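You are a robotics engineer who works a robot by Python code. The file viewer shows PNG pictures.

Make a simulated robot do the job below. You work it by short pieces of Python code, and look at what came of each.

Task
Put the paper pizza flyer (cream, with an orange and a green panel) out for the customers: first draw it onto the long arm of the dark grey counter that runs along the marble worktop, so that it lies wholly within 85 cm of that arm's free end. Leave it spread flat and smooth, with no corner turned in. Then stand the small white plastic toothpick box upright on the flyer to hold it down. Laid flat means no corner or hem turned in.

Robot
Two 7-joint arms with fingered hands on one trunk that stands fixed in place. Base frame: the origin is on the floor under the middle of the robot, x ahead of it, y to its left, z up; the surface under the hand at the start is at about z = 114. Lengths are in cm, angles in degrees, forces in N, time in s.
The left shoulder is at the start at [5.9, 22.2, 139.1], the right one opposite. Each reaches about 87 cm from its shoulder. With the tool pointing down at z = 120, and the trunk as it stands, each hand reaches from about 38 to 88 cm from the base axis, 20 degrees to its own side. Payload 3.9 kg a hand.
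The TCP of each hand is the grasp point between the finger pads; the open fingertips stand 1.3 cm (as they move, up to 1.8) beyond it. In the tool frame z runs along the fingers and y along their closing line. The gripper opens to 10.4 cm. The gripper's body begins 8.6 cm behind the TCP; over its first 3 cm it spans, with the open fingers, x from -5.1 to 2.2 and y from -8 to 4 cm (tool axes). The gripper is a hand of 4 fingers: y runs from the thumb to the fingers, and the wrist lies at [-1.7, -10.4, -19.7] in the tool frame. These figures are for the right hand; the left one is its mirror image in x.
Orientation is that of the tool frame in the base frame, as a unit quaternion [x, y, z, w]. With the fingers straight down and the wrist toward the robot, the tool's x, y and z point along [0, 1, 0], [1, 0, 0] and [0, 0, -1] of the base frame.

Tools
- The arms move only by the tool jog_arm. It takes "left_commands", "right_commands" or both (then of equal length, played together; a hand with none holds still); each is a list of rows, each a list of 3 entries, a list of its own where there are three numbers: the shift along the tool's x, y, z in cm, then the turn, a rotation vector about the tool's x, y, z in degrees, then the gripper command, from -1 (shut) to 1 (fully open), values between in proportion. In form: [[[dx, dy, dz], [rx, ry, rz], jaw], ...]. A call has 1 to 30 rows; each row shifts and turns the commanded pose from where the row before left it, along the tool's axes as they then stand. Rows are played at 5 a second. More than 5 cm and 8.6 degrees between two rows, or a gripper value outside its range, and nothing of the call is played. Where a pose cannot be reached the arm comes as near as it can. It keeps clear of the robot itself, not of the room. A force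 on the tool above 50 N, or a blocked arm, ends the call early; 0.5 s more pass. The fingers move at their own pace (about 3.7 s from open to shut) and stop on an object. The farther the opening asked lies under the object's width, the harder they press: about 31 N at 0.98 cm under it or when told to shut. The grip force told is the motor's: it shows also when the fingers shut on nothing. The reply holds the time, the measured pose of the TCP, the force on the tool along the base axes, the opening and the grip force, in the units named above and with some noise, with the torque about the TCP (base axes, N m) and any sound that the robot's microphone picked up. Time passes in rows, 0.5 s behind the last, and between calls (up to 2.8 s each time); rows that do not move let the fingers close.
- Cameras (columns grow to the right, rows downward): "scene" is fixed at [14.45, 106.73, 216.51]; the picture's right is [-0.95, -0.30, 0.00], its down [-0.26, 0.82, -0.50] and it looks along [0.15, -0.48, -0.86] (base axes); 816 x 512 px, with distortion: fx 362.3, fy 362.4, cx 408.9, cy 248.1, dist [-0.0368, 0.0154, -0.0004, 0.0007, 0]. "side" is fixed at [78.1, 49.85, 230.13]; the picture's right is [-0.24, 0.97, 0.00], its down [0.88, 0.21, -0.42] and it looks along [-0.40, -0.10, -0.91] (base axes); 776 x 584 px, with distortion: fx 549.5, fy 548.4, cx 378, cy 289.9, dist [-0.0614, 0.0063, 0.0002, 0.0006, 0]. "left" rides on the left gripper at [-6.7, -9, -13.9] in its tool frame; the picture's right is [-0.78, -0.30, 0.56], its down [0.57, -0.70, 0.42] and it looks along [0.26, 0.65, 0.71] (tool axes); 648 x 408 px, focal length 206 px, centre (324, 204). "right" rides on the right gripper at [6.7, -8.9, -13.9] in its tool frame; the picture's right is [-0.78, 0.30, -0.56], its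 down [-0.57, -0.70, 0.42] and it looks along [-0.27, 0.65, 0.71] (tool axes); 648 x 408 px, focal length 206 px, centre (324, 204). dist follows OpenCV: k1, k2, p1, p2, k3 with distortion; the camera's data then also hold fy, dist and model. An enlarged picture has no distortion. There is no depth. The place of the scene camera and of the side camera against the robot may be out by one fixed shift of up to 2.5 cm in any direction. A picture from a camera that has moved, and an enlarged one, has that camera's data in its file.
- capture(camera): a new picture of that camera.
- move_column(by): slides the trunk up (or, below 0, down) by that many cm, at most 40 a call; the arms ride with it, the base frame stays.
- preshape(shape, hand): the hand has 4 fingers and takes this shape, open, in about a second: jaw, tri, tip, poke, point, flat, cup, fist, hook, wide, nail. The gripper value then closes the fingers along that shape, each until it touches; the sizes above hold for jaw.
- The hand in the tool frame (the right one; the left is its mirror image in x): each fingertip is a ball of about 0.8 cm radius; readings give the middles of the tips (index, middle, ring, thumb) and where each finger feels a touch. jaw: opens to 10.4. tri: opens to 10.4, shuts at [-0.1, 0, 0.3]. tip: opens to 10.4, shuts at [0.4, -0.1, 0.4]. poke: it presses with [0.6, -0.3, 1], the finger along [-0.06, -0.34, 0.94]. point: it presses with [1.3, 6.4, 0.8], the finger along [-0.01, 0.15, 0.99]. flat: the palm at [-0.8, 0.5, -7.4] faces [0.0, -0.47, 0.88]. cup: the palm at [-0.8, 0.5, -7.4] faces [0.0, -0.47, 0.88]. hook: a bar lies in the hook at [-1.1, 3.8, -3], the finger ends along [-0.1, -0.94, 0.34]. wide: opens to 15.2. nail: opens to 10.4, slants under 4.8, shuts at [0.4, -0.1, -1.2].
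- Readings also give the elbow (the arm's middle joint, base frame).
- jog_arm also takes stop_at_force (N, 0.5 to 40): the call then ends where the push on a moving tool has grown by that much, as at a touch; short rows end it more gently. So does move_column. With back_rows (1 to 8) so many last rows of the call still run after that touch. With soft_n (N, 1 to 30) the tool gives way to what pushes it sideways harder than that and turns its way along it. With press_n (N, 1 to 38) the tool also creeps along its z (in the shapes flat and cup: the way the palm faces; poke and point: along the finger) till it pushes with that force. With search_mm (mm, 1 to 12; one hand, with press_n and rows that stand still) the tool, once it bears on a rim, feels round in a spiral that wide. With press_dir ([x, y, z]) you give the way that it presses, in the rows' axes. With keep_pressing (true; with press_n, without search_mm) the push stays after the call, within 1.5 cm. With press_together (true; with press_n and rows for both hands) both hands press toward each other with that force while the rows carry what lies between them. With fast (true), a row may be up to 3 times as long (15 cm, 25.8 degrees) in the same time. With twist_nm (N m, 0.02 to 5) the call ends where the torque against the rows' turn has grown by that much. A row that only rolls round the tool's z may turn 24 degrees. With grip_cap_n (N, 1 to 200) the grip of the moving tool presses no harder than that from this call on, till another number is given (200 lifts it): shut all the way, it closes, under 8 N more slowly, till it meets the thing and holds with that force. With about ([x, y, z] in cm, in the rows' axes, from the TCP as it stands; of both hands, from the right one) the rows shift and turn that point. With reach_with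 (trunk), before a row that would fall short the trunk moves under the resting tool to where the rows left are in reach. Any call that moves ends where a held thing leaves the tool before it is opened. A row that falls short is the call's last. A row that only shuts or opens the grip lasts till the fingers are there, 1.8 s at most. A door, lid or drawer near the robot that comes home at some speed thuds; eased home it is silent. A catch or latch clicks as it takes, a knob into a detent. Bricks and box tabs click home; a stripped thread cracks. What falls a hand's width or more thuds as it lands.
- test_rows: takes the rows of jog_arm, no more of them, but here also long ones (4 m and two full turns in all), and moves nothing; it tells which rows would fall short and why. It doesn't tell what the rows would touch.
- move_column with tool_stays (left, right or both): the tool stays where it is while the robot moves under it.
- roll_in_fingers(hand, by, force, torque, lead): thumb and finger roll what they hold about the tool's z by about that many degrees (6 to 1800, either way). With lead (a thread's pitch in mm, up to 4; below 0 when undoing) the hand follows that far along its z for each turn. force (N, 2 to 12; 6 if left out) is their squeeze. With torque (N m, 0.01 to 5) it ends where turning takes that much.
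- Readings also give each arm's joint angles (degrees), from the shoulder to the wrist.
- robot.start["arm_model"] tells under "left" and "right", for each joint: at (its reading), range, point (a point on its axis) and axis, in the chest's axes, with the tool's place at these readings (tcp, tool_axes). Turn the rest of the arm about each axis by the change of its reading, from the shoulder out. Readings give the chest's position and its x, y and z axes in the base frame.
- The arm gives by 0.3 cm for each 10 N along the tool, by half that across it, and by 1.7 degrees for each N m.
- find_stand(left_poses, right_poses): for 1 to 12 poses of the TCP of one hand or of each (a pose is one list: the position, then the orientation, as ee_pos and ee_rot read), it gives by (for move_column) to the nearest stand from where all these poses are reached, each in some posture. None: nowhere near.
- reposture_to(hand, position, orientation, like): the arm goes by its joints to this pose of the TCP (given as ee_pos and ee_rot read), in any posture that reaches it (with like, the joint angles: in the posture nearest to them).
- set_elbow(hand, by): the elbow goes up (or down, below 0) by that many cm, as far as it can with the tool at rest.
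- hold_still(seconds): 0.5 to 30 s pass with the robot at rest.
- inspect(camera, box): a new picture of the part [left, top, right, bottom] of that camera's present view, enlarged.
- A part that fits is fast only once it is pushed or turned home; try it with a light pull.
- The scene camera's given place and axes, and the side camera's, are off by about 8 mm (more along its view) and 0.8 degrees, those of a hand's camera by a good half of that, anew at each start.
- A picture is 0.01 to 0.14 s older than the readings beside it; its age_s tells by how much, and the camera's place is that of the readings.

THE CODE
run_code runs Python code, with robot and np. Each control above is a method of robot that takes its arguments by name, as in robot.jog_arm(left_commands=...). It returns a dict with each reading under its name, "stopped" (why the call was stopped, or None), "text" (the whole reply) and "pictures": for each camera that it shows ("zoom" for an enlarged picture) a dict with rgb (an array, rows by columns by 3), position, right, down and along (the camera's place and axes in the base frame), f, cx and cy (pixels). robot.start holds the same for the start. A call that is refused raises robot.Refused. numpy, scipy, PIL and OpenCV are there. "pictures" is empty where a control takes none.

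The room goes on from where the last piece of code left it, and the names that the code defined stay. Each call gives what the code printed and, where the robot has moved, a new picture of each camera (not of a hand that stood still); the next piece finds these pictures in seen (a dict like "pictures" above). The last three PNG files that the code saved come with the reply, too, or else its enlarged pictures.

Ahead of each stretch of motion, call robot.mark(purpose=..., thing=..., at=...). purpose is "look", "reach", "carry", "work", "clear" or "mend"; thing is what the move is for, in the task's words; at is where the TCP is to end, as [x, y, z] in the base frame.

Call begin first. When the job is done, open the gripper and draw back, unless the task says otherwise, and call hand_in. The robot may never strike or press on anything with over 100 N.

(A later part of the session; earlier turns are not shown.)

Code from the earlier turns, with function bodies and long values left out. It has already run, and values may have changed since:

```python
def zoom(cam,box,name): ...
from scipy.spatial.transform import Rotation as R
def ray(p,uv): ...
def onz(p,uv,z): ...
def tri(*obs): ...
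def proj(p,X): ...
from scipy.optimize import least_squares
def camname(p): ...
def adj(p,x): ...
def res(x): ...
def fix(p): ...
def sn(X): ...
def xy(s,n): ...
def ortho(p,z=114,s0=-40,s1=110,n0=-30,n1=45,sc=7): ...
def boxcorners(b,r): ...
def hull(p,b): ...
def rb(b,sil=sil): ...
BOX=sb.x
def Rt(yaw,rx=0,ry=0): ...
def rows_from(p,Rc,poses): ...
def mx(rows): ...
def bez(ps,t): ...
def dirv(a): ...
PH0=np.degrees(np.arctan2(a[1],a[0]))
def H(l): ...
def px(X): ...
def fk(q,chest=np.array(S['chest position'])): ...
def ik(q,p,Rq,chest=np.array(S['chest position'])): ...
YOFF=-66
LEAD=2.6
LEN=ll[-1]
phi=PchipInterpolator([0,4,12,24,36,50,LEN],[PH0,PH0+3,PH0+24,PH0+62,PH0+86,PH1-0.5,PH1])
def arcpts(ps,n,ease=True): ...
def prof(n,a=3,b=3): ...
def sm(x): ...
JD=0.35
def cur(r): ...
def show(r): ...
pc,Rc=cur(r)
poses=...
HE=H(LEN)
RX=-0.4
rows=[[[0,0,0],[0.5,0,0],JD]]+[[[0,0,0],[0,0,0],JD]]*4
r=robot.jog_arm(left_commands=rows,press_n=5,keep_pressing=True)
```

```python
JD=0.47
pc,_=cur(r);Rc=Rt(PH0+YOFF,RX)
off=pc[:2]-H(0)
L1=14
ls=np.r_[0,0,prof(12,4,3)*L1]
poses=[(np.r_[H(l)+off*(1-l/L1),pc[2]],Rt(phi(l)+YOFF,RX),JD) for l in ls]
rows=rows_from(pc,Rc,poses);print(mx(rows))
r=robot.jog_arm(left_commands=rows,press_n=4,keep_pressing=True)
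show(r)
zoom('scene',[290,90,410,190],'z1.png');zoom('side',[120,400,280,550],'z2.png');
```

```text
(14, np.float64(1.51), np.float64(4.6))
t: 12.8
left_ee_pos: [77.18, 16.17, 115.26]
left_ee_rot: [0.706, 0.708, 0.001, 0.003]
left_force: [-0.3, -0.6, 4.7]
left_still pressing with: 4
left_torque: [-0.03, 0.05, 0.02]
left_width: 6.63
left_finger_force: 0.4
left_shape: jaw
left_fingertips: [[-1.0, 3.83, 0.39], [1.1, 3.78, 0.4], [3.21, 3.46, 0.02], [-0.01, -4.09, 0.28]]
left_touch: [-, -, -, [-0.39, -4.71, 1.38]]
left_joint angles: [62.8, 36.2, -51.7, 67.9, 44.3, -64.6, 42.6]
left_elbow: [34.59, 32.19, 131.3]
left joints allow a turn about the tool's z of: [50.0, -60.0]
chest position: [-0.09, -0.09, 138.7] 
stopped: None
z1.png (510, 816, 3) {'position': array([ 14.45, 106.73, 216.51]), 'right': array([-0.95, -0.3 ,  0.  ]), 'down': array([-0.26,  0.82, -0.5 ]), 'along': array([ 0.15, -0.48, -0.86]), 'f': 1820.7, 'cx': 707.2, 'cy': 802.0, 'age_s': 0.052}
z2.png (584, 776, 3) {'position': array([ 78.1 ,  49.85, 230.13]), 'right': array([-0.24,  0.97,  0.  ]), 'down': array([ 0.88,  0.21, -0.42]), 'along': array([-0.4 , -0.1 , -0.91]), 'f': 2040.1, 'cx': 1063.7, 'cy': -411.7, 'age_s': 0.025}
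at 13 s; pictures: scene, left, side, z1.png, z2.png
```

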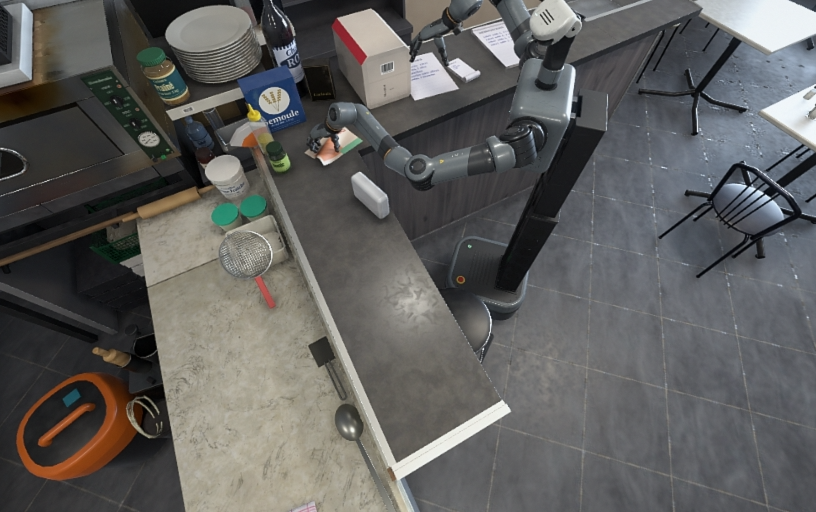

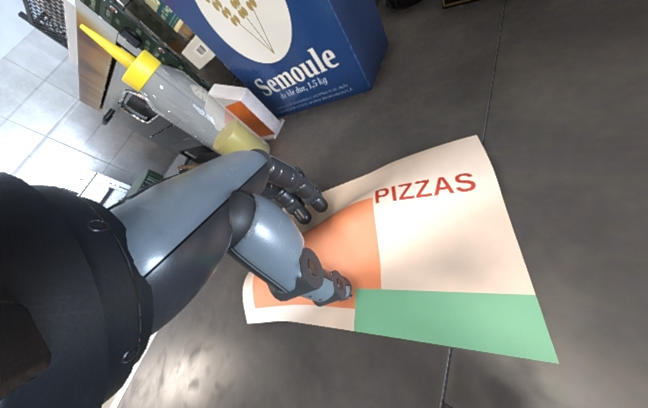

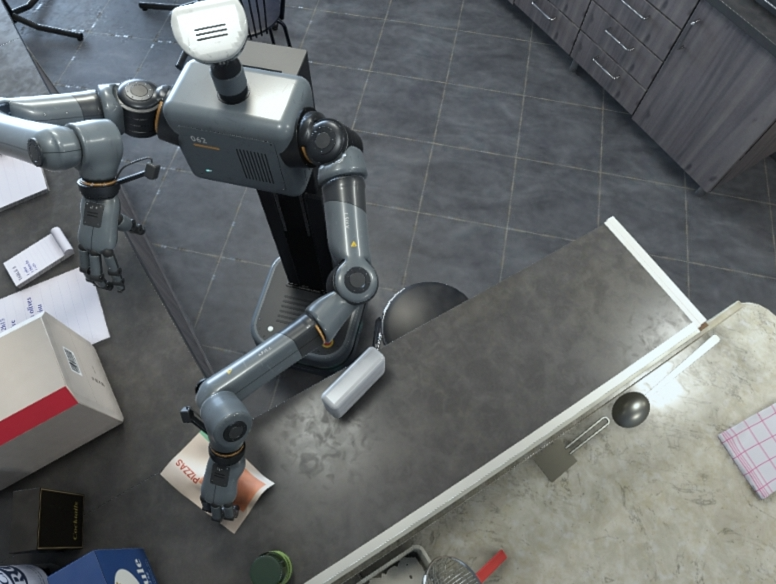

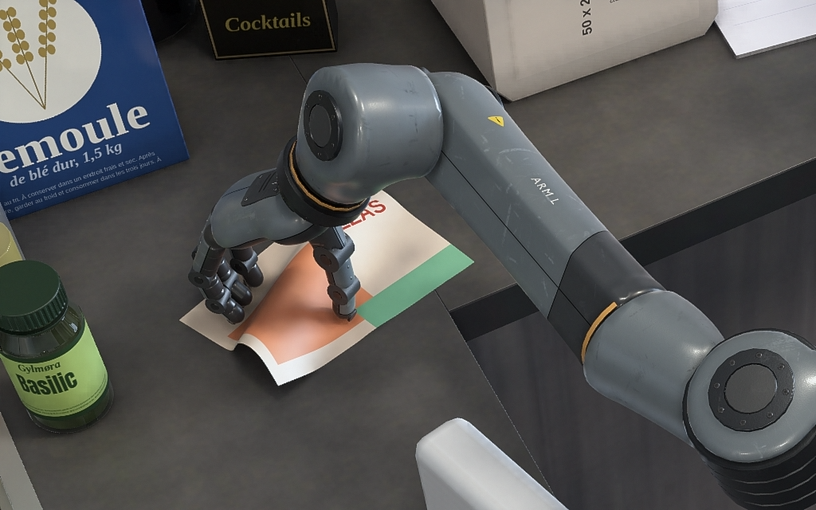

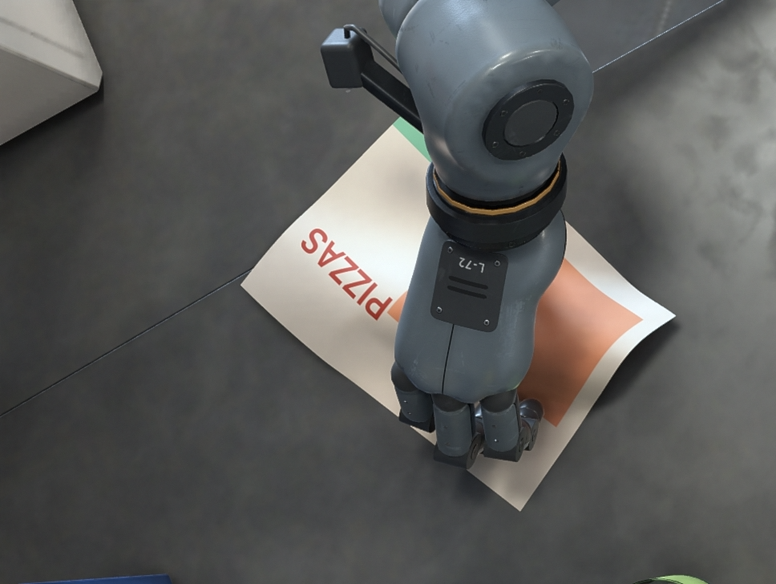

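```python
print(r['text'])
zoom('scene',[300,130,350,170],'z1.png');zoom('left',[255,165,385,315],'z2.png');
pr=robot.capture(camera='right')['pictures']['right'];u=proj(pr,[77,16,116]);print(u)
zoom('right',[u[0]-35,u[1]-28,u[0]+45,u[1]+32],'z3.png');
```

```text
t: 12.8
left_ee_pos: [77.18, 16.17, 115.26]
left_ee_rot: [0.706, 0.708, 0.001, 0.003]
left_force: [-0.3, -0.6, 4.7]
left_still pressing with: 4
left_torque: [-0.03, 0.05, 0.02]
left_width: 6.63
left_finger_force: 0.4
left_shape: jaw
left_fingertips: [[-1.0, 3.83, 0.39], [1.1, 3.78, 0.4], [3.21, 3.46, 0.02], [-0.01, -4.09, 0.28]]
left_touch: [-, -, -, [-0.39, -4.71, 1.38]]
left_joint angles: [62.8, 36.2, -51.7, 67.9, 44.3, -64.6, 42.6]
left_elbow: [34.59, 32.19, 131.3]
right_ee_pos: [43.92, -8.07, 142.15]
right_ee_rot: [0.706, 0.708, 0.001, 0.0]
right_force: [-0.5, 0.2, 0.2]
right_torque: [0.03, 0.04, -0.01]
right_width: 10.35
right_finger_force: 0.1
right_shape: jaw
right_fingertips: [[1.25, 5.85, 0.32], [-1.08, 6.03, 0.37], [-3.51, 6.0, 0.05], [0.02, -5.94, 0.07]]
right_joint angles: [98.0, 72.6, -52.0, 115.7, -92.0, 96.9, -114.7]
right_elbow: [26.87, -41.78, 151.8]
left joints allow a turn about the tool's z of: [50.0, -60.0]
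trunk travel left (down, up): [-84.0, 10.0]
chest position: [-0.09, -0.09, 138.7]
chest axes: [[1.0, -0.0001, 0.0005], [0.0001, 1.0, 0.0006], [-0.0005, -0.0006, 1.0]]
z1.png (510, 816, 3) {'position': array([ 14.45, 106.73, 216.51]), 'right': array([-0.95, -0.3 ,  0.  ]), 'down': array([-0.26,  0.82, -0.5 ]), 'along': array([ 0.15, -0.48, -0.86]), 'f': 4553.6, 'cx': 1468.4, 'cy': 1493.7, 'age_s': 0.052}
z2.png (408, 648, 3) {'position': array([ 68.04,   9.7 , 129.09]), 'right': array([-0.29, -0.78, -0.56]), 'down': array([-0.7 ,  0.57, -0.43]), 'along': array([ 0.65,  0.26, -0.71]), 'f': 560.2, 'cx': 334.9, 'cy': 106.1, 'age_s': 0.031}
[231.12 114.28]
z3.png (408, 648, 3) {'position': array([ 34.84,  -1.22, 156.06]), 'right': array([ 0.3 , -0.78,  0.56]), 'down': array([-0.7 , -0.57, -0.42]), 'along': array([ 0.65, -0.26, -0.71]), 'f': 1400.6, 'cx': 921.7, 'cy': 800.4, 'age_s': 0.041}
at 13 s; pictures: z1.png, z2.png, z3.png
```

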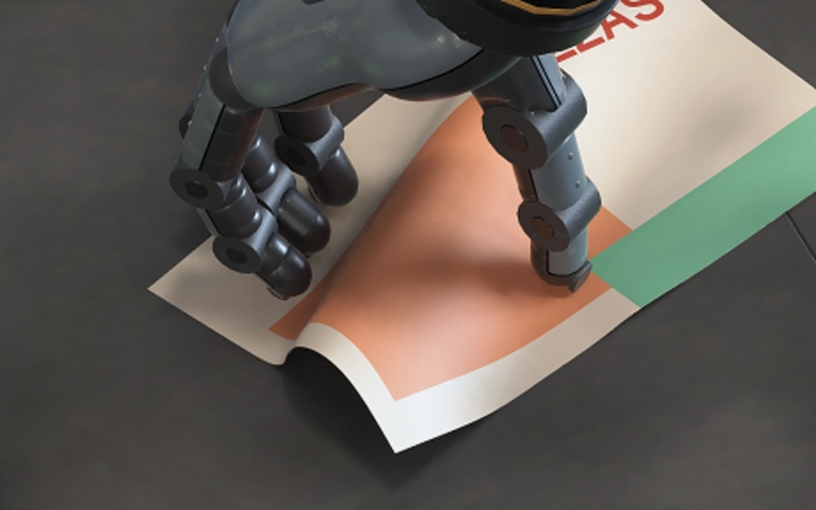

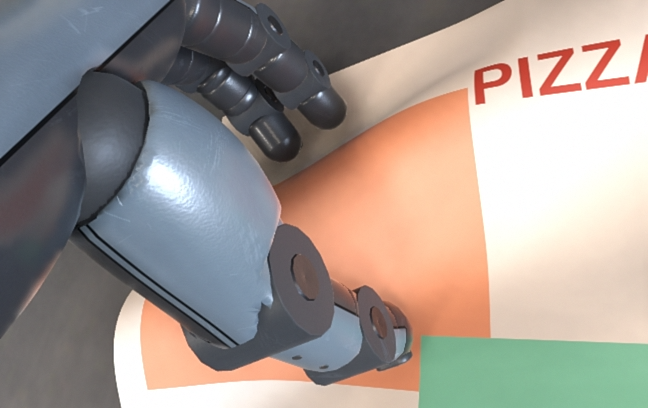

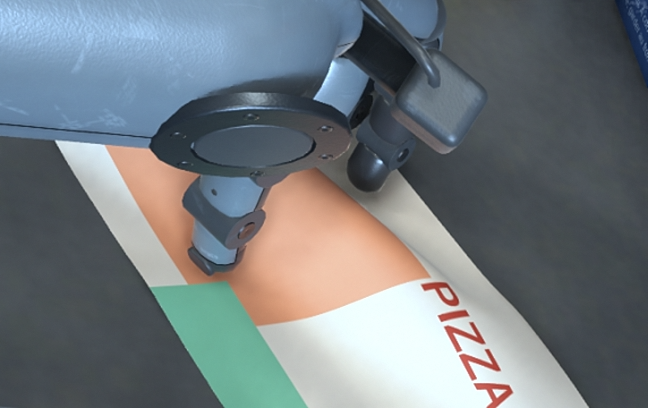

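```python
pc,_=cur(r);yaw=float(phi(L1)+YOFF);Rc=Rt(yaw,RX)
TIP=np.array([0,3.8,0.4]);tw=pc+Rc.apply(TIP)
RX2=7.0
poses=[(tw-Rt(yaw,a).apply(TIP),Rt(yaw,a),JD) for a in [0.8,2.8,5,RX2,RX2,RX2]]
robot.mark(purpose='mend',thing='paper pizza flyer',at=[float(a) for a in poses[-1][0]])
r=robot.jog_arm(left_commands=rows_from(pc,Rc,poses),press_n=3,keep_pressing=True)
RX=RX2
show(r)
zoom('scene',[295,115,375,180],'z1.png');zoom('side',[120,400,280,550],'z2.png');
```

```text
t: 14.6
left_ee_pos: [77.14, 16.35, 115.72]
left_ee_rot: [0.706, 0.706, -0.04, -0.04]
left_force: [-0.4, -0.5, 5.1]
left_mean force: [-1.17, 0.12, 5.14]
left_still pressing with: 3
left_torque: [0.04, -0.2, 0.0]
left_width: 7.56
left_finger_force: 0.0
left_shape: jaw
left_fingertips: [[-1.03, 4.6, 0.46], [1.09, 4.82, 0.3], [3.47, 4.54, -0.05], [-0.04, -4.68, 0.24]]
left_touch: [-, [1.06, 4.94, 1.23], -, -]
left_joint angles: [68.2, 32.2, -51.6, 58.0, 51.3, -69.0, 36.1]
left_elbow: [36.17, 29.4, 133.15]
left joints allow a turn about the tool's z of: [40.0, -50.0]
chest position: [-0.11, 0.03, 138.76] 
stopped: None
z1.png (510, 816, 3) {'position': array([ 14.45, 106.73, 216.51]), 'right': array([-0.95, -0.3 ,  0.  ]), 'down': array([-0.26,  0.82, -0.5 ]), 'along': array([ 0.15, -0.48, -0.86]), 'f': 2803.6, 'cx': 983.8, 'cy': 1037.6, 'age_s': 0.053}
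z2.png (584, 776, 3) {'position': array([ 78.1 ,  49.85, 230.13]), 'right': array([-0.24,  0.97,  0.  ]), 'down': array([ 0.88,  0.21, -0.42]), 'along': array([-0.4 , -0.1 , -0.91]), 'f': 2040.1, 'cx': 1063.7, 'cy': -411.7, 'age_s': 0.026}
at 15 s; pictures: scene, left, side, z1.png, z2.png
```

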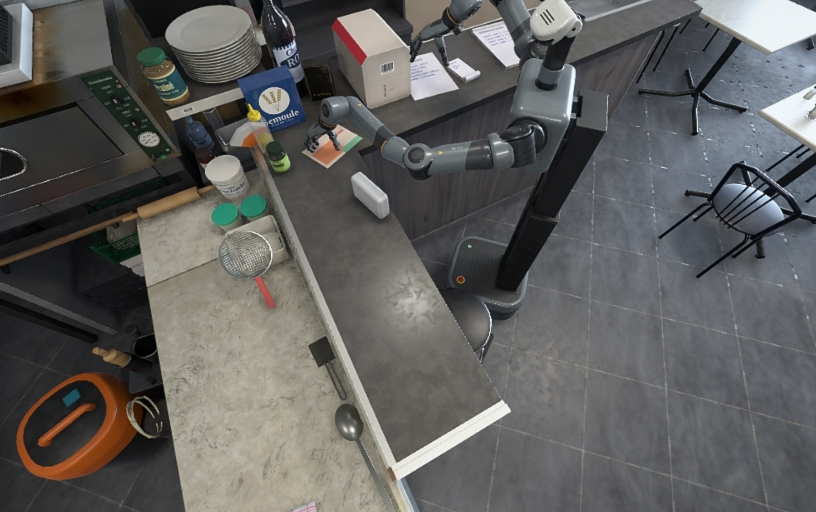

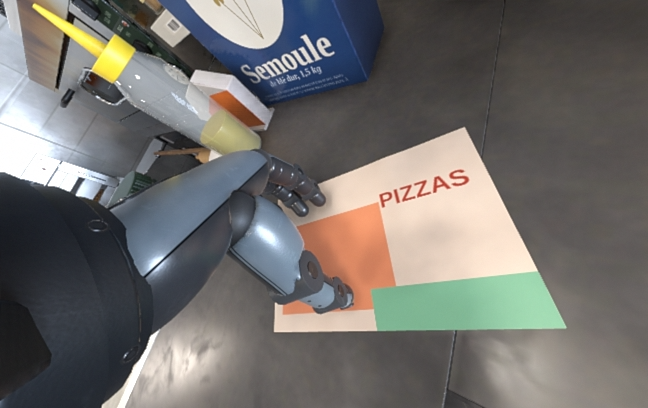

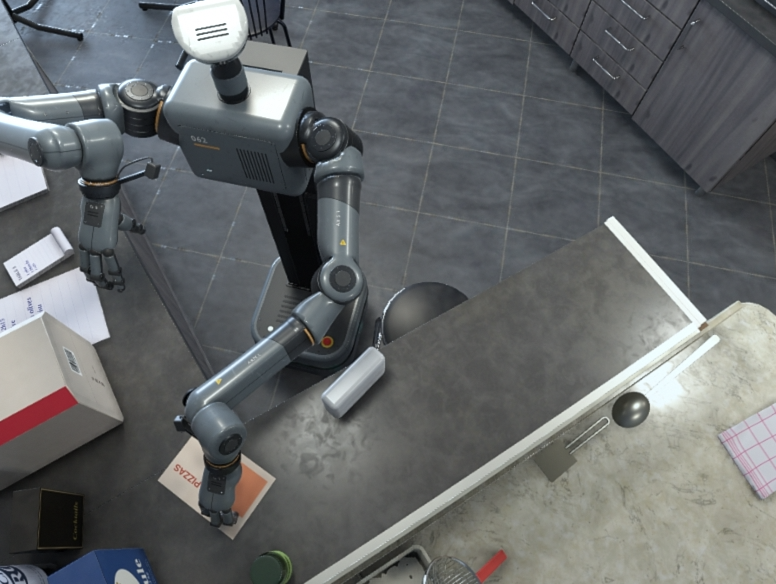

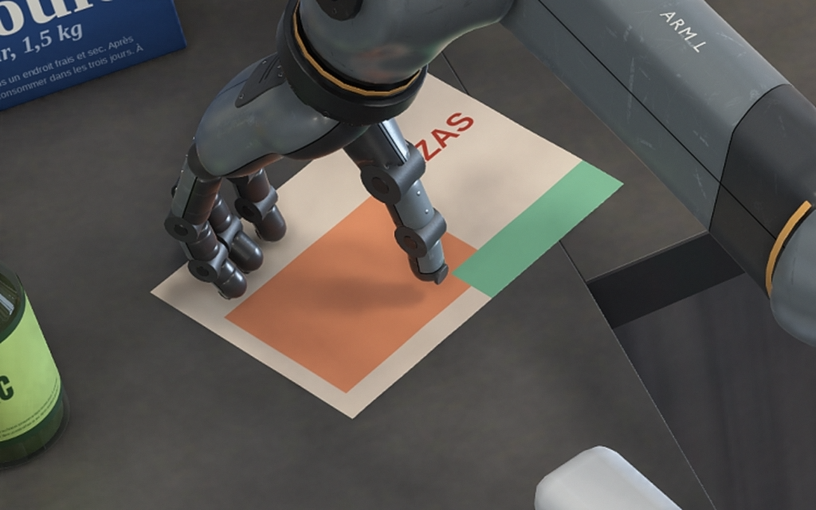

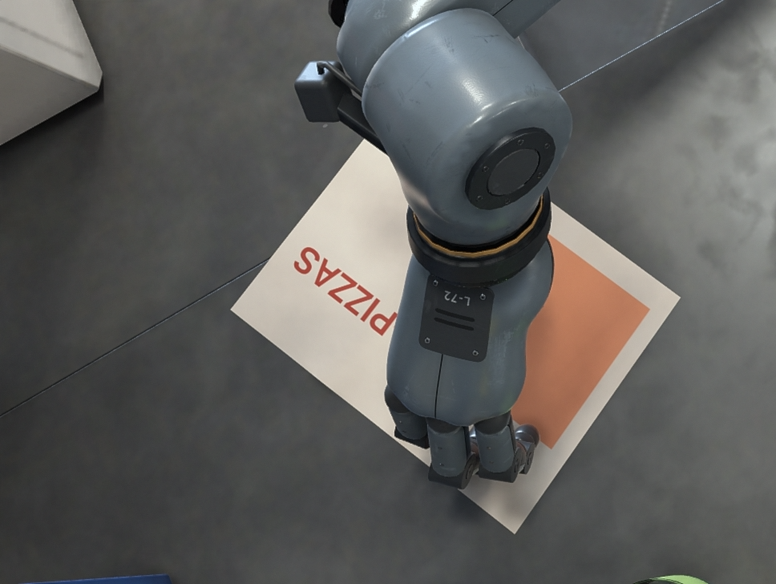

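```python
def fitflyer(c):
    loc=dict(A=(-10,7),B=(10,7),C=(10,-7),D=(-10,-7))
    def f(x): return np.concatenate([x[:2]+loc[k][0]*dirv(x[2])+loc[k][1]*dirv(x[2]+90)-np.array(v)[:2] for k,v in c])
    m=np.mean([np.array(v)[:2] for k,v in c],0)
    s=least_squares(f,[m[0],m[1],90]);return s.x,np.abs(s.fun).max()
pl=seen['left']
a=robot.inspect(camera='scene',box=[295,115,375,180])['pictures']['zoom'];b=robot.inspect(camera='side',box=[120,400,280,550])['pictures']['zoom']
c1=[('A',onz(pl,(566,328),114)),('B',onz(pl,(274,332),114)),('D',onz(pl,(465,127),114))]
c2=[('A',onz(fix(a),(624,184),114)),('B',onz(fix(a),(353,418),114)),('C',onz(fix(a),(150,292),114)),('B',onz(fix(b),(680,298),114)),('C',onz(fix(b),(515,534),114)),('D',onz(fix(b),(231,310),114))]
print(fitflyer(c1),fitflyer(c2))
F,_=fitflyer(c1+c2);pc,Rm=cur(r)
d=pc[:2]-F[:2];REL=np.array([d@dirv(F[2]),d@dirv(F[2]+90)]);print(F,REL,'planned',H(L1)-LEAD*dirv(phi(L1)),phi(L1))
for t in r['left_fingertips']:
    w=pc+Rm.apply(t);d=w[:2]-F[:2];print(w,d@dirv(F[2]),d@dirv(F[2]+90))
def Cn(l): return H(l)-LEAD*dirv(phi(l))
def plan(F,pc,yaw,La,ls,blend=15):
    d=pc[:2]-F[:2];rel=np.array([d@dirv(F[2]),d@dirv(F[2]+90)]);out=[];fl=[]
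    for l in ls:
        w=1-sm((l-La)/blend)
        c=Cn(l)+w*(F[:2]-Cn(La));ph=float(phi(l)+w*(F[2]-phi(La)))
        out.append((np.r_[c+rel[0]*dirv(ph)+rel[1]*dirv(ph+90),pc[2]],Rt(ph+yaw-F[2],RX),JD));fl.append((c,ph))
    return out,fl
poses,fl=plan(F,pc,yaw,L1,np.linspace(L1,LEN,20)[1:])
print(robot.test_rows(left_commands=rows_from(pc,Rt(yaw,RX),poses))['text'])
q=np.array(r['left_joint angles'])
for p,Rq,j in poses[::2]:
    q,er=ik(q,p,Rq);pts=fk(q)[2];print(np.round(p),np.round(q),round(er,2),'elbow',np.round(pts[3]),np.round(pts[4]),'wrist',np.round(pts[5]),'cam',np.round(p+Rq.apply([-6.7,-9,-13.9])))
```

```text
(array([76.45, 13.53, 70.04]), np.float64(0.21117064758692194)) (array([76.65, 13.71, 70.07]), np.float64(0.06418844671942736))
[76.58 13.65 70.03] [2.73 0.39] planned [76.1  13.91] 66.09869523914877
[ 81.66  15.32 114.74] 3.3006561495241504 -4.203978844028724
[ 81.9   17.44 114.88] 5.374035646710938 -3.7024736108057112
[ 81.66  19.82 115.26] 7.529465878239887 -2.665417073825151
[ 72.46  16.31 116.01] 1.0909516000712645 4.777076799646802
every row is in reach
left fingertips at the last pose, as now bent (base frame): [[55.5, 60.4, 114.4], [53.6, 61.6, 114.5], [51.5, 62.5, 114.8], [50.4, 52.7, 115.7]]
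[ 77.  19. 116.] [ 67.  34. -51.  59.  49. -72.  44.] 0.0 elbow [ 36.  31. 133.] [ 46.  27. 133.] wrist [ 69.  19. 137.] cam [ 71.  11. 131.]
[ 76.  24. 116.] [ 65.  38. -50.  63.  45. -77.  57.] 0.0 elbow [ 35.  33. 132.] [ 46.  29. 132.] wrist [ 68.  22. 137.] cam [ 72.  15. 131.]
[ 74.  29. 116.] [ 61.  43. -48.  67.  42. -82.  66.] 0.01 elbow [ 33.  35. 132.] [ 44.  32. 132.] wrist [ 67.  26. 137.] cam [ 72.  19. 131.]
[ 72.  33. 116.] [ 57.  47. -46.  71.  41. -87.  74.] 0.01 elbow [ 32.  38. 132.] [ 43.  35. 132.] wrist [ 65.  29. 137.] cam [ 72.  24. 131.]
[ 70.  38. 116.] [ 53.  53. -43.  77.  41. -90.  79.] 0.0 elbow [ 30.  40. 131.] [ 41.  38. 131.] wrist [ 63.  32. 137.] cam [ 71.  28. 131.]
[ 67.  42. 116.] [ 47.  59. -40.  82.  42. -91.  83.] 0.0 elbow [ 27.  43. 131.] [ 38.  41. 131.] wrist [ 61.  36. 137.] cam [ 69.  32. 131.]
[ 63.  46. 116.] [ 41.  65. -36.  88.  44. -92.  85.] 0.0 elbow [ 24.  46. 132.] [ 35.  44. 132.] wrist [ 58.  40. 137.] cam [ 66.  36. 131.]
[ 60.  50. 116.] [ 33.  72. -31.  93.  47. -89.  84.] 0.01 elbow [ 20.  48. 133.] [ 31.  47. 133.] wrist [ 55.  43. 137.] cam [ 63.  40. 131.]
[ 56.  53. 116.] [ 23.  79. -25.  97.  52. -85.  83.] 0.0 elbow [ 16.  50. 135.] [ 27.  49. 134.] wrist [ 51.  47. 137.] cam [ 59.  44. 131.]
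[ 52.  57. 116.] [ 11.  88. -17. 101.  57. -79.  83.] 0.0 elbow [ 12.  51. 137.] [ 23.  51. 136.] wrist [ 47.  50. 137.] cam [ 55.  47. 131.]
at 15 s; pictures: scene, side, 045_zoom.png, 046_zoom.png
```

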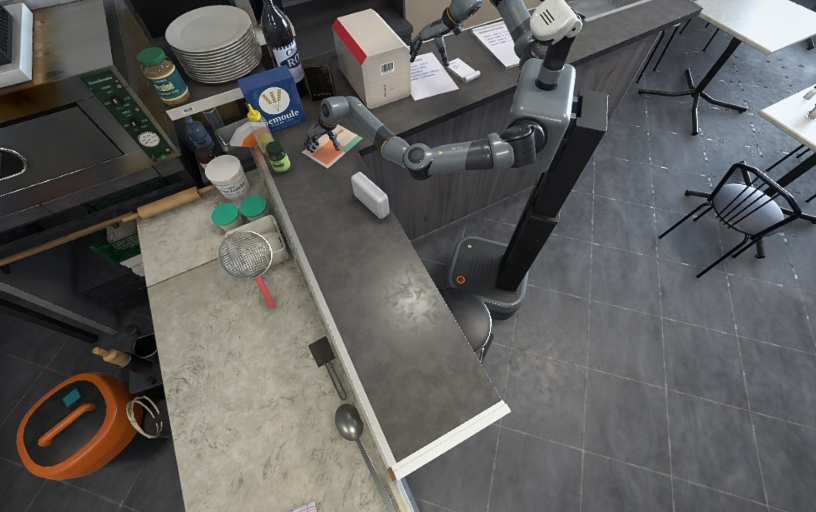

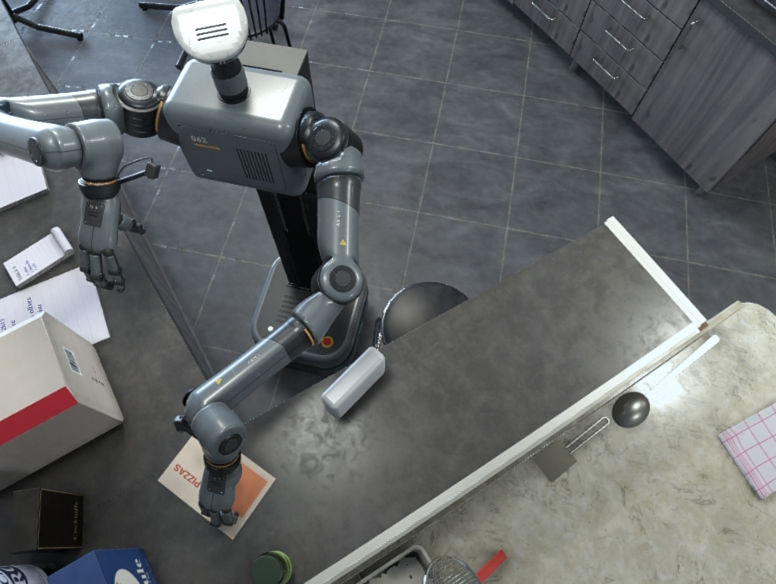

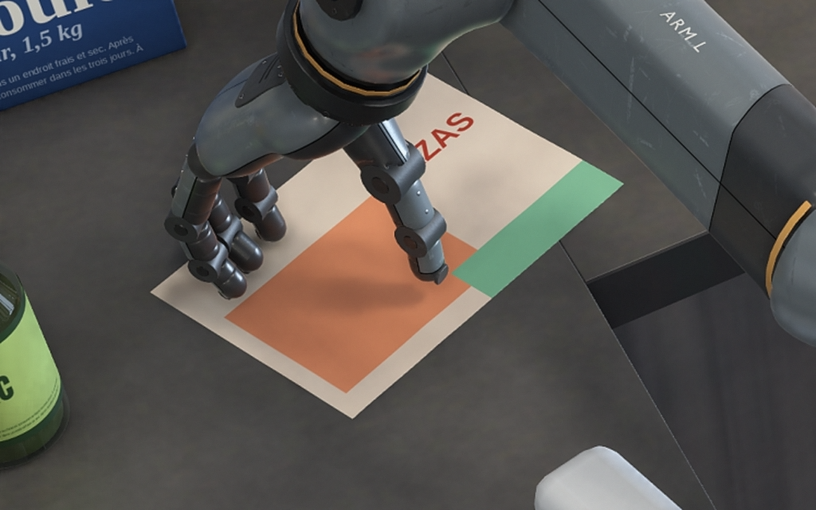

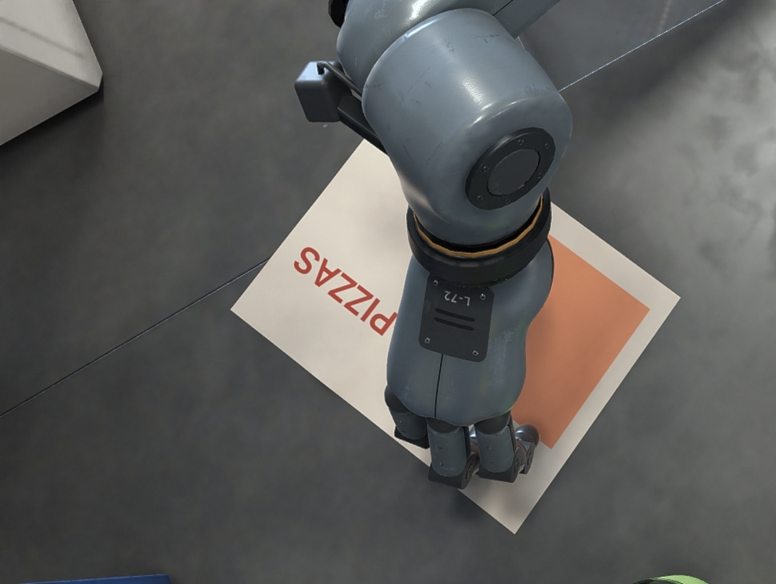

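```python
L2=32
robot.mark(purpose='work',thing='paper pizza flyer',at=[52.4,56.7,115.7])
poses,fl=plan(F,pc,yaw,L1,L1+prof(14,3,3)*(L2-L1))
rows=rows_from(pc,Rt(yaw,RX),poses);print(mx(rows),fl[-1])
r=robot.jog_arm(left_commands=rows,press_n=4,keep_pressing=True)
yaw=fl[-1][1]+yaw-F[2]
show(r)
a=zoom('scene',[280,130,400,230],'z1.png');b=zoom('side',[220,400,400,570],'z2.png');
```

```text
(14, np.float64(1.52), np.float64(4.82)) (array([73.74, 31.15]), 115.91704721737848)
t: 17.9
left_ee_pos: [72.37, 33.34, 115.76]
left_ee_rot: [0.375, 0.925, -0.054, -0.02]
left_force: [1.2, -0.8, 5.5]
left_still pressing with: 4
left_torque: [0.18, -0.11, -0.05]
left_width: 7.45
left_finger_force: 0.1
left_shape: jaw
left_fingertips: [[-1.03, 4.6, 0.46], [1.1, 4.61, 0.44], [3.47, 4.54, -0.05], [-0.04, -4.68, 0.24]]
left_touch: [-, [1.31, 4.69, 1.28], -, -]
left_joint angles: [56.6, 46.0, -43.9, 70.8, 38.9, -86.8, 73.1]
left_elbow: [31.8, 37.13, 131.04]
left joints allow a turn about the tool's z of: [90.0, -40.0]
chest position: [-0.07, -0.12, 138.9] 
stopped: None
z1.png (510, 816, 3) {'position': array([ 14.45, 106.73, 216.51]), 'right': array([-0.95, -0.3 ,  0.  ]), 'down': array([-0.26,  0.82, -0.5 ]), 'along': array([ 0.15, -0.48, -0.86]), 'f': 1831.4, 'cx': 759.0, 'cy': 601.5, 'age_s': 0.022}
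z2.png (584, 776, 3) {'position': array([ 78.1 ,  49.85, 230.13]), 'right': array([-0.24,  0.97,  0.  ]), 'down': array([ 0.88,  0.21, -0.42]), 'along': array([-0.4 , -0.1 , -0.91]), 'f': 1820.6, 'cx': 618.6, 'cy': -366.5, 'age_s': 0.028}
at 18 s; pictures: scene, left, side, z1.png, z2.png
```

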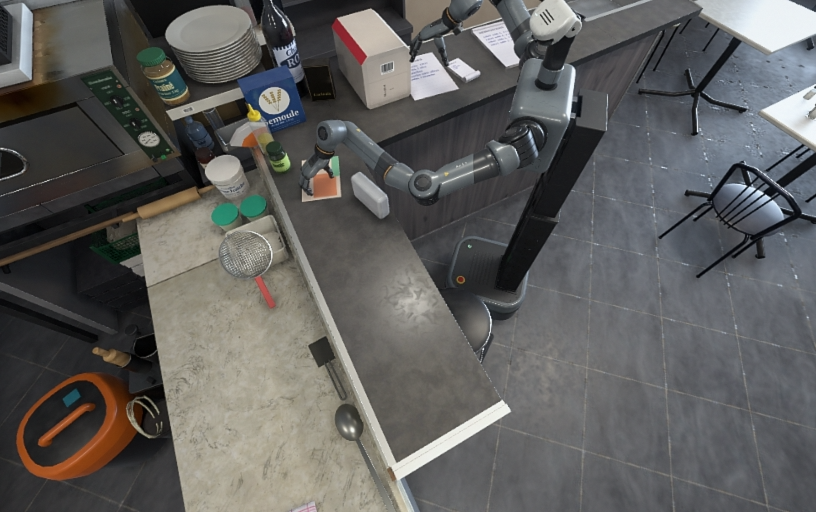

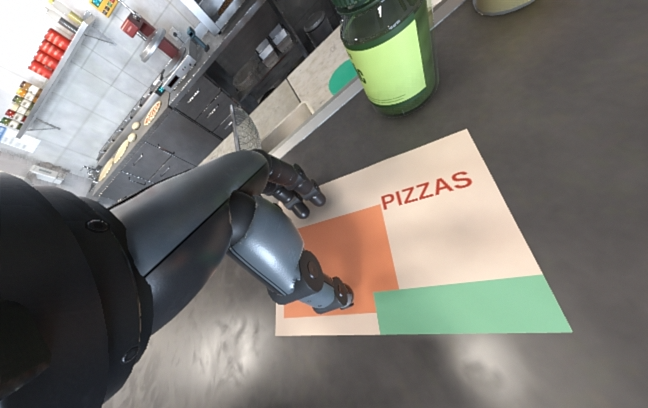

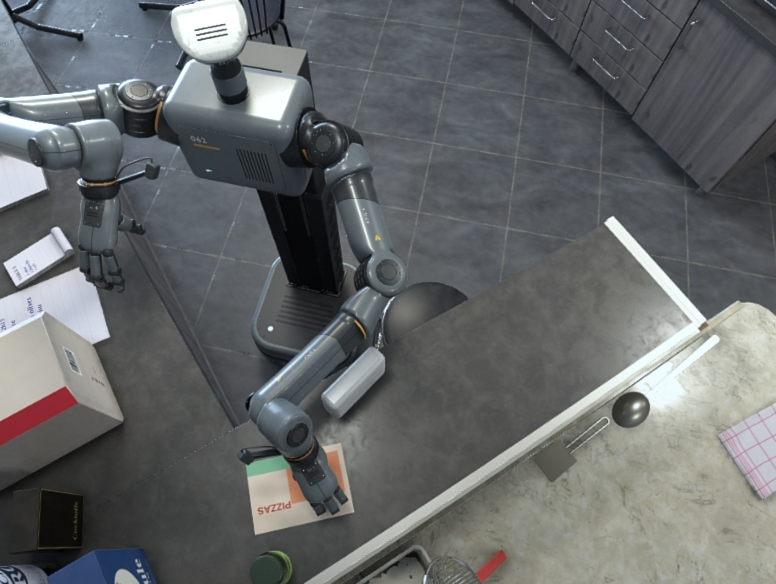

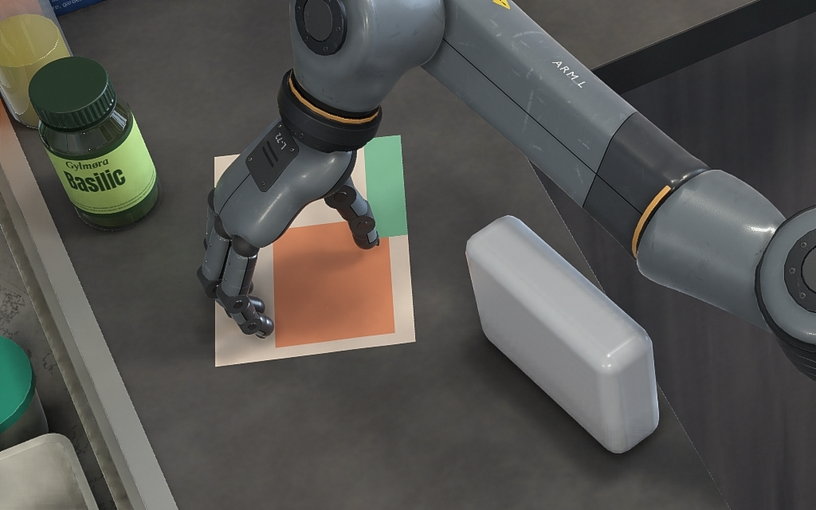

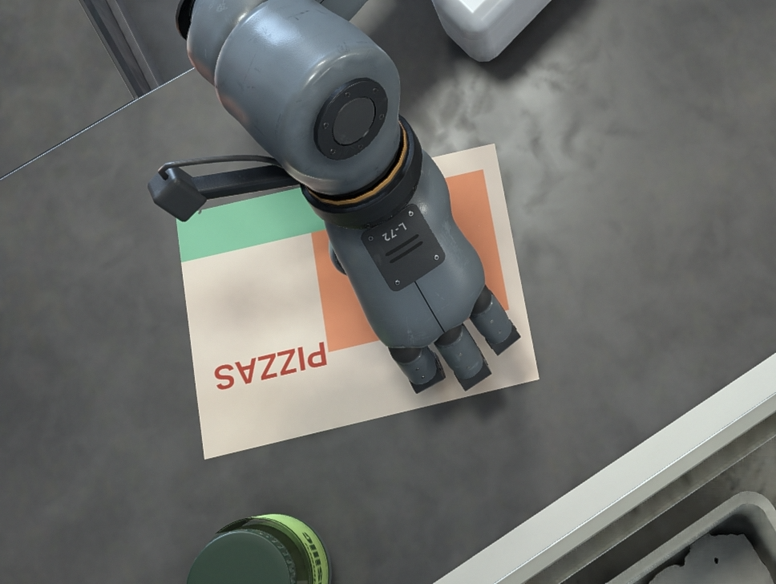

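```python
pl=seen['left']
F,e=fitflyer([('A',onz(pl,(572,332),114)),('B',onz(pl,(275,336),114)),('D',onz(pl,(467,129),114)),('B',onz(fix(b),(495,144),114)),('C',onz(fix(b),(539,379),114)),('D',onz(fix(b),(204,460),114))]);print(F,e)
pc,_=cur(r)
poses,fl=plan(F,pc,yaw,L2,L2+prof(21,3,4)*(LEN-L2))
rows=rows_from(pc,Rt(yaw,RX),poses);print(mx(rows),fl[-1])
r=robot.jog_arm(left_commands=rows,press_n=4,keep_pressing=True)
yaw=fl[-1][1]+yaw-F[2]
show(r)
a=zoom('scene',[310,160,440,280],'z1.png');b=zoom('side',[310,320,510,480],'z2.png');
```

```text
[ 73.95  30.61 115.98] 0.23083041324946407
(21, np.float64(1.76), np.float64(2.4)) (array([54.53, 55.12]), 133.6131065125386)
t: 22.4
left_ee_pos: [52.29, 57.3, 115.89]
left_ee_rot: [0.231, 0.971, -0.057, -0.011]
left_force: [1.3, -0.2, 4.8]
left_still pressing with: 4
left_torque: [0.22, -0.11, -0.04]
left_width: 7.5
left_finger_force: 0.1
left_shape: jaw
left_fingertips: [[-1.03, 4.6, 0.46], [1.13, 4.63, 0.3], [3.47, 4.54, -0.05], [-0.04, -4.68, 0.24]]
left_touch: [-, [1.44, 4.65, 1.33], -, -]
left_joint angles: [7.6, 79.5, -8.4, 99.3, 50.2, -83.3, 77.8]
left_elbow: [11.98, 50.59, 133.48]
left joints allow a turn about the tool's z of: [130.0, -100.0]
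chest position: [-0.04, -0.11, 138.9] 
stopped: None
z1.png (510, 816, 3) {'position': array([ 14.45, 106.73, 216.51]), 'right': array([-0.95, -0.3 ,  0.  ]), 'down': array([-0.26,  0.82, -0.5 ]), 'along': array([ 0.15, -0.48, -0.86]), 'f': 1532.8, 'cx': 552.4, 'cy': 374.4, 'age_s': 0.041}
z2.png (584, 776, 3) {'position': array([ 78.1 ,  49.85, 230.13]), 'right': array([-0.24,  0.97,  0.  ]), 'down': array([ 0.88,  0.21, -0.42]), 'along': array([-0.4 , -0.1 , -0.91]), 'f': 1975.7, 'cx': 271.5, 'cy': -108.6, 'age_s': 0.047}
at 22 s; pictures: scene, left, side, z1.png, z2.png
```

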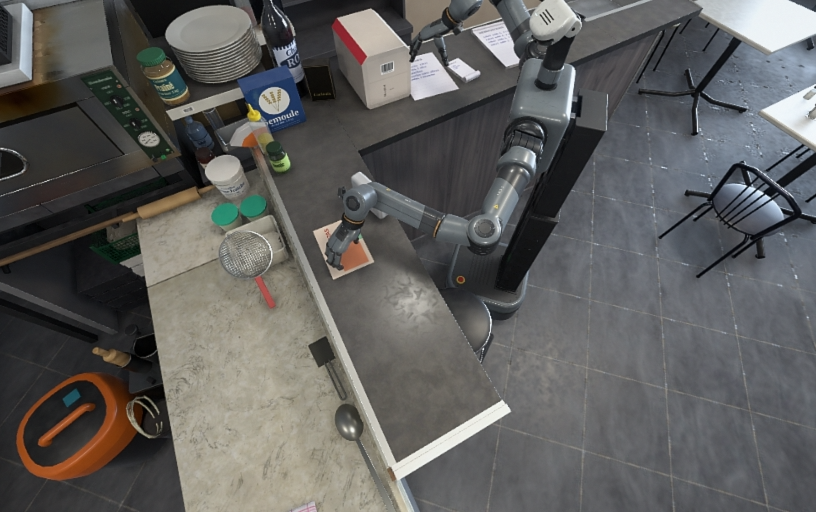

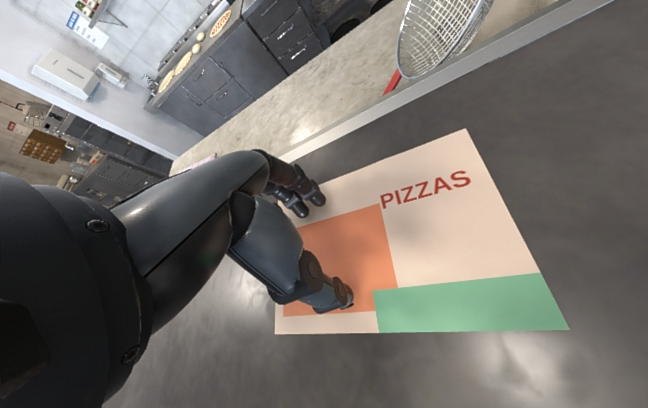

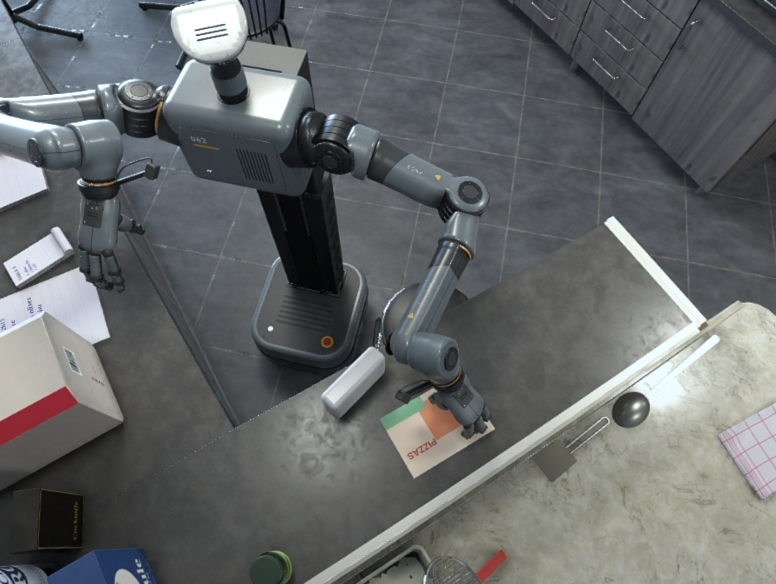

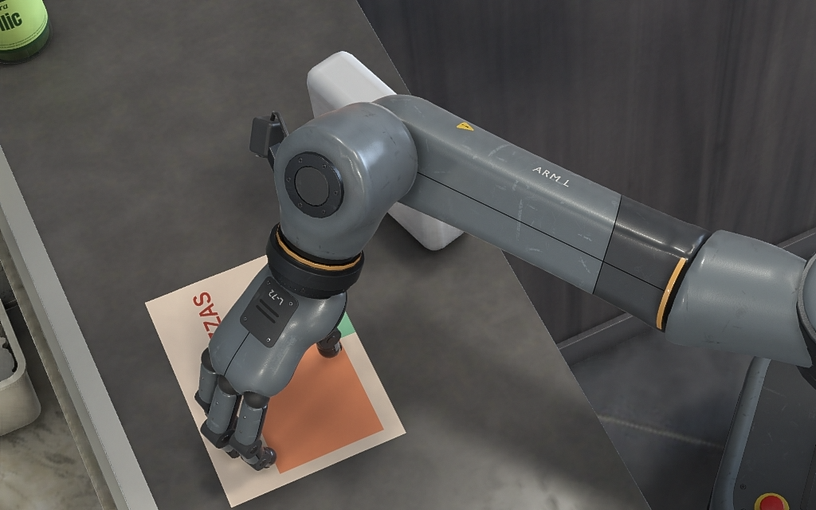

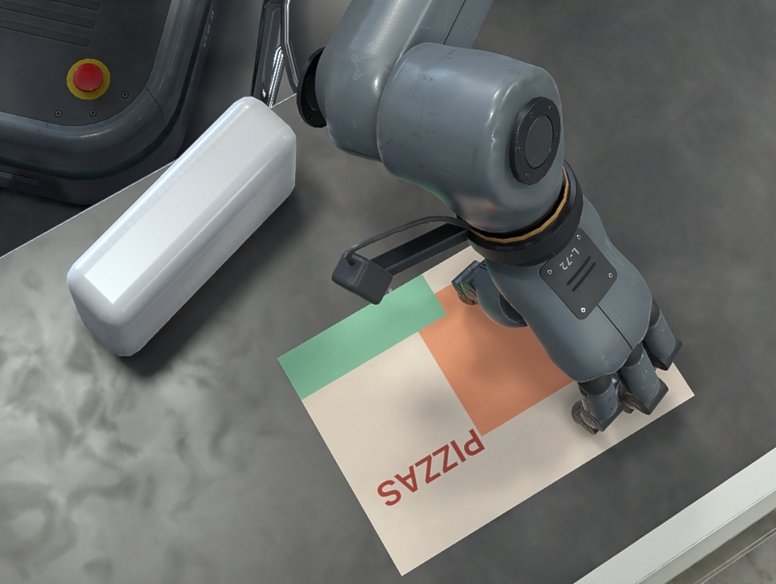

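```python
pl=seen['left']
F,e=fitflyer([('A',onz(pl,(570,330),114)),('B',onz(pl,(275,334),114)),('D',onz(pl,(466,128),114)),('A',onz(fix(b),(277,358),114)),('C',onz(fix(b),(694,395),114)),('D',onz(fix(b),(402,576),114))]);print(F,e,sn(F[:2]))
print('farthest from free end',104.5-min(sn(F[:2]+i*10*dirv(F[2])+j*7*dirv(F[2]+90))[0] for i in(-1,1) for j in(-1,1)))
pc,Rm=cur(r);Rc=Rt(yaw,RX);print(yaw,(Rc.inv()*Rm).as_rotvec(degrees=True))
GY=BOX[2]-90;G=np.array([BOX[0],BOX[1]-0.2,120.8])
pts,f=arcpts([pc,(pc[0],pc[1],131),(G[0],G[1]+4,135),(G[0],G[1],127.5)],14)
JO=0.7
toBox=[(p,Rt(yaw+(GY-yaw)*sm(a),RX*(1-sm((a-0.1)/0.8))),JD if i<2 else JO) for i,(p,a) in enumerate(zip(pts,f))]
for p,Rq,j in toBox: print(p,'thumb',p+Rq.apply([0,-5.5,1.3]))
rest=[(G,Rt(GY),JO),(G+[0,0,4],Rt(GY),JO),(np.r_[F[:2],124],Rt(F[2]-90),JO),(np.r_[F[:2],120.8],Rt(F[2]-90),JO)]
print(robot.test_rows(left_commands=rows_from(pc,Rm,toBox+rest))['text'])
q=np.array(r['left_joint angles'])
for p,Rq,j in toBox[1::3]+rest:
    q,er=ik(q,p,Rq);pts=fk(q)[2];print(np.round(p),np.round(q),round(er,2),'elbow',np.round(pts[3]),np.round(pts[4]),'wrist',np.round(pts[5]))
```

```text
[ 54.7   55.31 133.33] 0.3511917506509974 [37.92 20.55]
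farthest from free end 76.61023337849178
63.61374254393344 [-0.35 -0.24  0.39]
[ 52.29  57.28 116.76] thumb [ 49.79  52.25 116.14]
[ 52.28  57.12 118.5 ] thumb [ 49.78  52.09 117.88]
[ 52.26  56.56 121.05] thumb [ 49.74  51.54 120.42]
[ 52.22  55.57 123.48] thumb [ 49.68  50.57 122.79]
[ 52.17  54.17 125.69] thumb [ 49.6   49.2  124.92]
[ 52.11  52.4  127.6 ] thumb [ 49.5   47.45 126.74]
[ 52.03  50.3  129.16] thumb [ 49.39  45.39 128.2 ]
[ 51.95  47.95 130.31] thumb [ 49.28  43.08 129.24]
[ 51.87  45.43 131.  ] thumb [ 49.17  40.6  129.84]
[ 51.79  42.82 131.17] thumb [ 49.06  38.03 129.93]
[ 51.71  40.26 130.71] thumb [ 48.97  35.48 129.42]
[ 51.66  37.95 129.49] thumb [ 48.9   33.19 128.19]
[ 51.64  36.75 128.24] thumb [ 48.88  31.99 126.94]
[ 51.64  36.28 127.5 ] thumb [ 48.87  31.53 126.2 ]
every row is in reach
left fingertips at the last pose, as now bent (base frame): [[58.7, 57.8, 120.0], [57.3, 59.5, 120.0], [55.6, 61.1, 120.4], [51.2, 52.2, 120.1]]
[ 52.  57. 119.] [  9.  81.  -7. 100.  53. -87.  77.] 0.0 elbow [ 12.  51. 135.] [ 24.  51. 135.] wrist [ 47.  51. 139.]
[ 52.  54. 126.] [ 13.  85.  -3. 105.  57. -95.  78.] 0.0 elbow [ 13.  51. 137.] [ 24.  50. 139.] wrist [ 47.  47. 146.]
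[ 52.  48. 130.] [  21.   87.   -6.  114.   58. -103.   85.] 0.0 elbow [ 14.  51. 139.] [ 25.  48. 141.] wrist [ 46.  40. 150.]
[ 52.  40. 131.] [  32.   83.  -16.  123.   57. -111.   94.] 0.0 elbow [ 17.  50. 138.] [ 27.  44. 141.] wrist [ 45.  32. 150.]
[ 52.  36. 128.] [  34.   78.  -22.  127.   53. -113.  100.] 0.01 elbow [ 19.  49. 136.] [ 28.  42. 138.] wrist [ 45.  28. 147.]
[ 52.  36. 121.] [  28.   77.  -27.  128.   46. -107.  104.] 0.0 elbow [ 18.  49. 134.] [ 27.  43. 135.] wrist [ 45.  28. 140.]
[ 52.  36. 125.] [  31.   78.  -24.  128.   50. -111.  102.] 0.0 elbow [ 18.  49. 135.] [ 27.  43. 137.] wrist [ 45.  28. 144.]
[ 55.  55. 124.] [  7.  99. -10. 105.  64. -68.  67.] 0.0 elbow [ 11.  51. 143.] [ 22.  51. 142.] wrist [ 46.  49. 144.]
[ 55.  55. 121.] [  6.  96. -13. 105.  60. -65.  69.] 0.01 elbow [ 11.  51. 141.] [ 22.  51. 140.] wrist [ 46.  49. 140.]
at 22 s; pictures: scene, side
```

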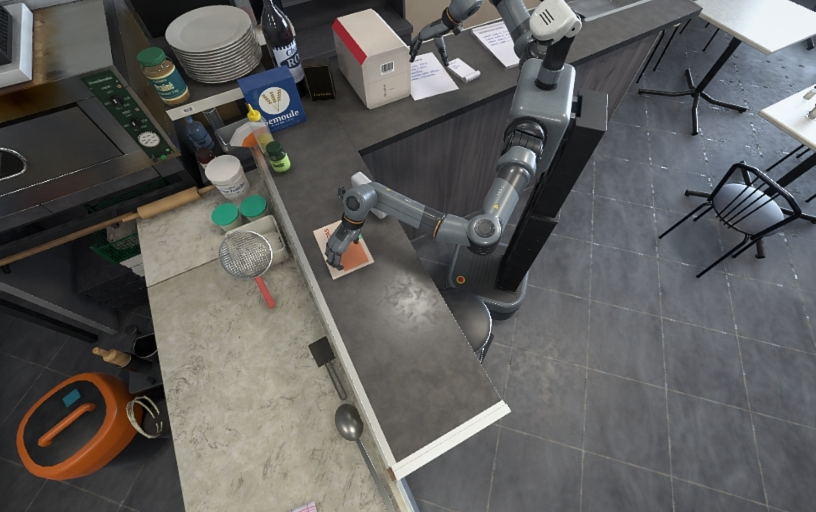

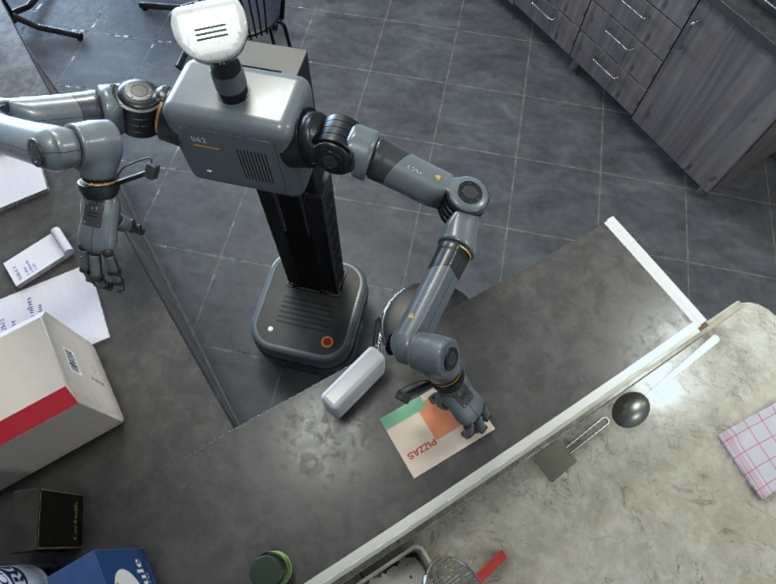

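```python
robot.mark(purpose='reach',thing='small white plastic toothpick box',at=[float(v) for v in G])
rows=rows_from(pc-[0,0,0.15],Rc,toBox);print(mx(rows))
r=robot.jog_arm(left_commands=rows)
show(r)
a=zoom('scene',[300,160,430,290],'z1.png');b=zoom('side',[310,320,510,490],'z2.png');c=zoom('left',[220,130,480,360],'z3.png');
```

```text
(14, np.float64(2.62), np.float64(1.18))
t: 25.7
left_ee_pos: [51.61, 36.54, 127.27]
left_ee_rot: [0.262, 0.965, -0.001, -0.002]
left_force: [-0.2, -0.4, -0.3]
left_torque: [0.01, 0.01, 0.02]
left_width: 8.62
left_finger_force: 0.1
left_shape: jaw
left_fingertips: [[-1.19, 5.22, 0.43], [1.1, 5.23, 0.36], [3.39, 5.1, -0.03], [0.07, -5.27, 0.32]]
left_joint angles: [42.0, 88.7, -33.0, 128.5, 61.2, -105.1, 104.9]
left_elbow: [17.21, 49.77, 141.21]
left joints allow a turn about the tool's z of: [260.0, -70.0]
chest position: [0.08, -0.03, 138.72] 
stopped: None
z1.png (510, 816, 3) {'position': array([ 14.45, 106.73, 216.51]), 'right': array([-0.95, -0.3 ,  0.  ]), 'down': array([-0.26,  0.82, -0.5 ]), 'along': array([ 0.15, -0.48, -0.86]), 'f': 1414.5, 'cx': 580.6, 'cy': 345.5, 'age_s': 0.049}
z2.png (584, 776, 3) {'position': array([ 78.1 ,  49.85, 230.13]), 'right': array([-0.24,  0.97,  0.  ]), 'down': array([ 0.88,  0.21, -0.42]), 'along': array([-0.4 , -0.1 , -0.91]), 'f': 1858.2, 'cx': 278.4, 'cy': -102.1, 'age_s': 0.056}
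z3.png (408, 648, 3) {'position': array([ 52.87,  25.6 , 141.28]), 'right': array([ 0.52, -0.65, -0.56]), 'down': array([-0.85, -0.32, -0.42]), 'along': array([ 0.1 ,  0.69, -0.71]), 'f': 365.4, 'cx': 277.9, 'cy': 131.3, 'age_s': 0.029}
at 26 s; pictures: scene, left, side, z1.png, z2.png, z3.png
```

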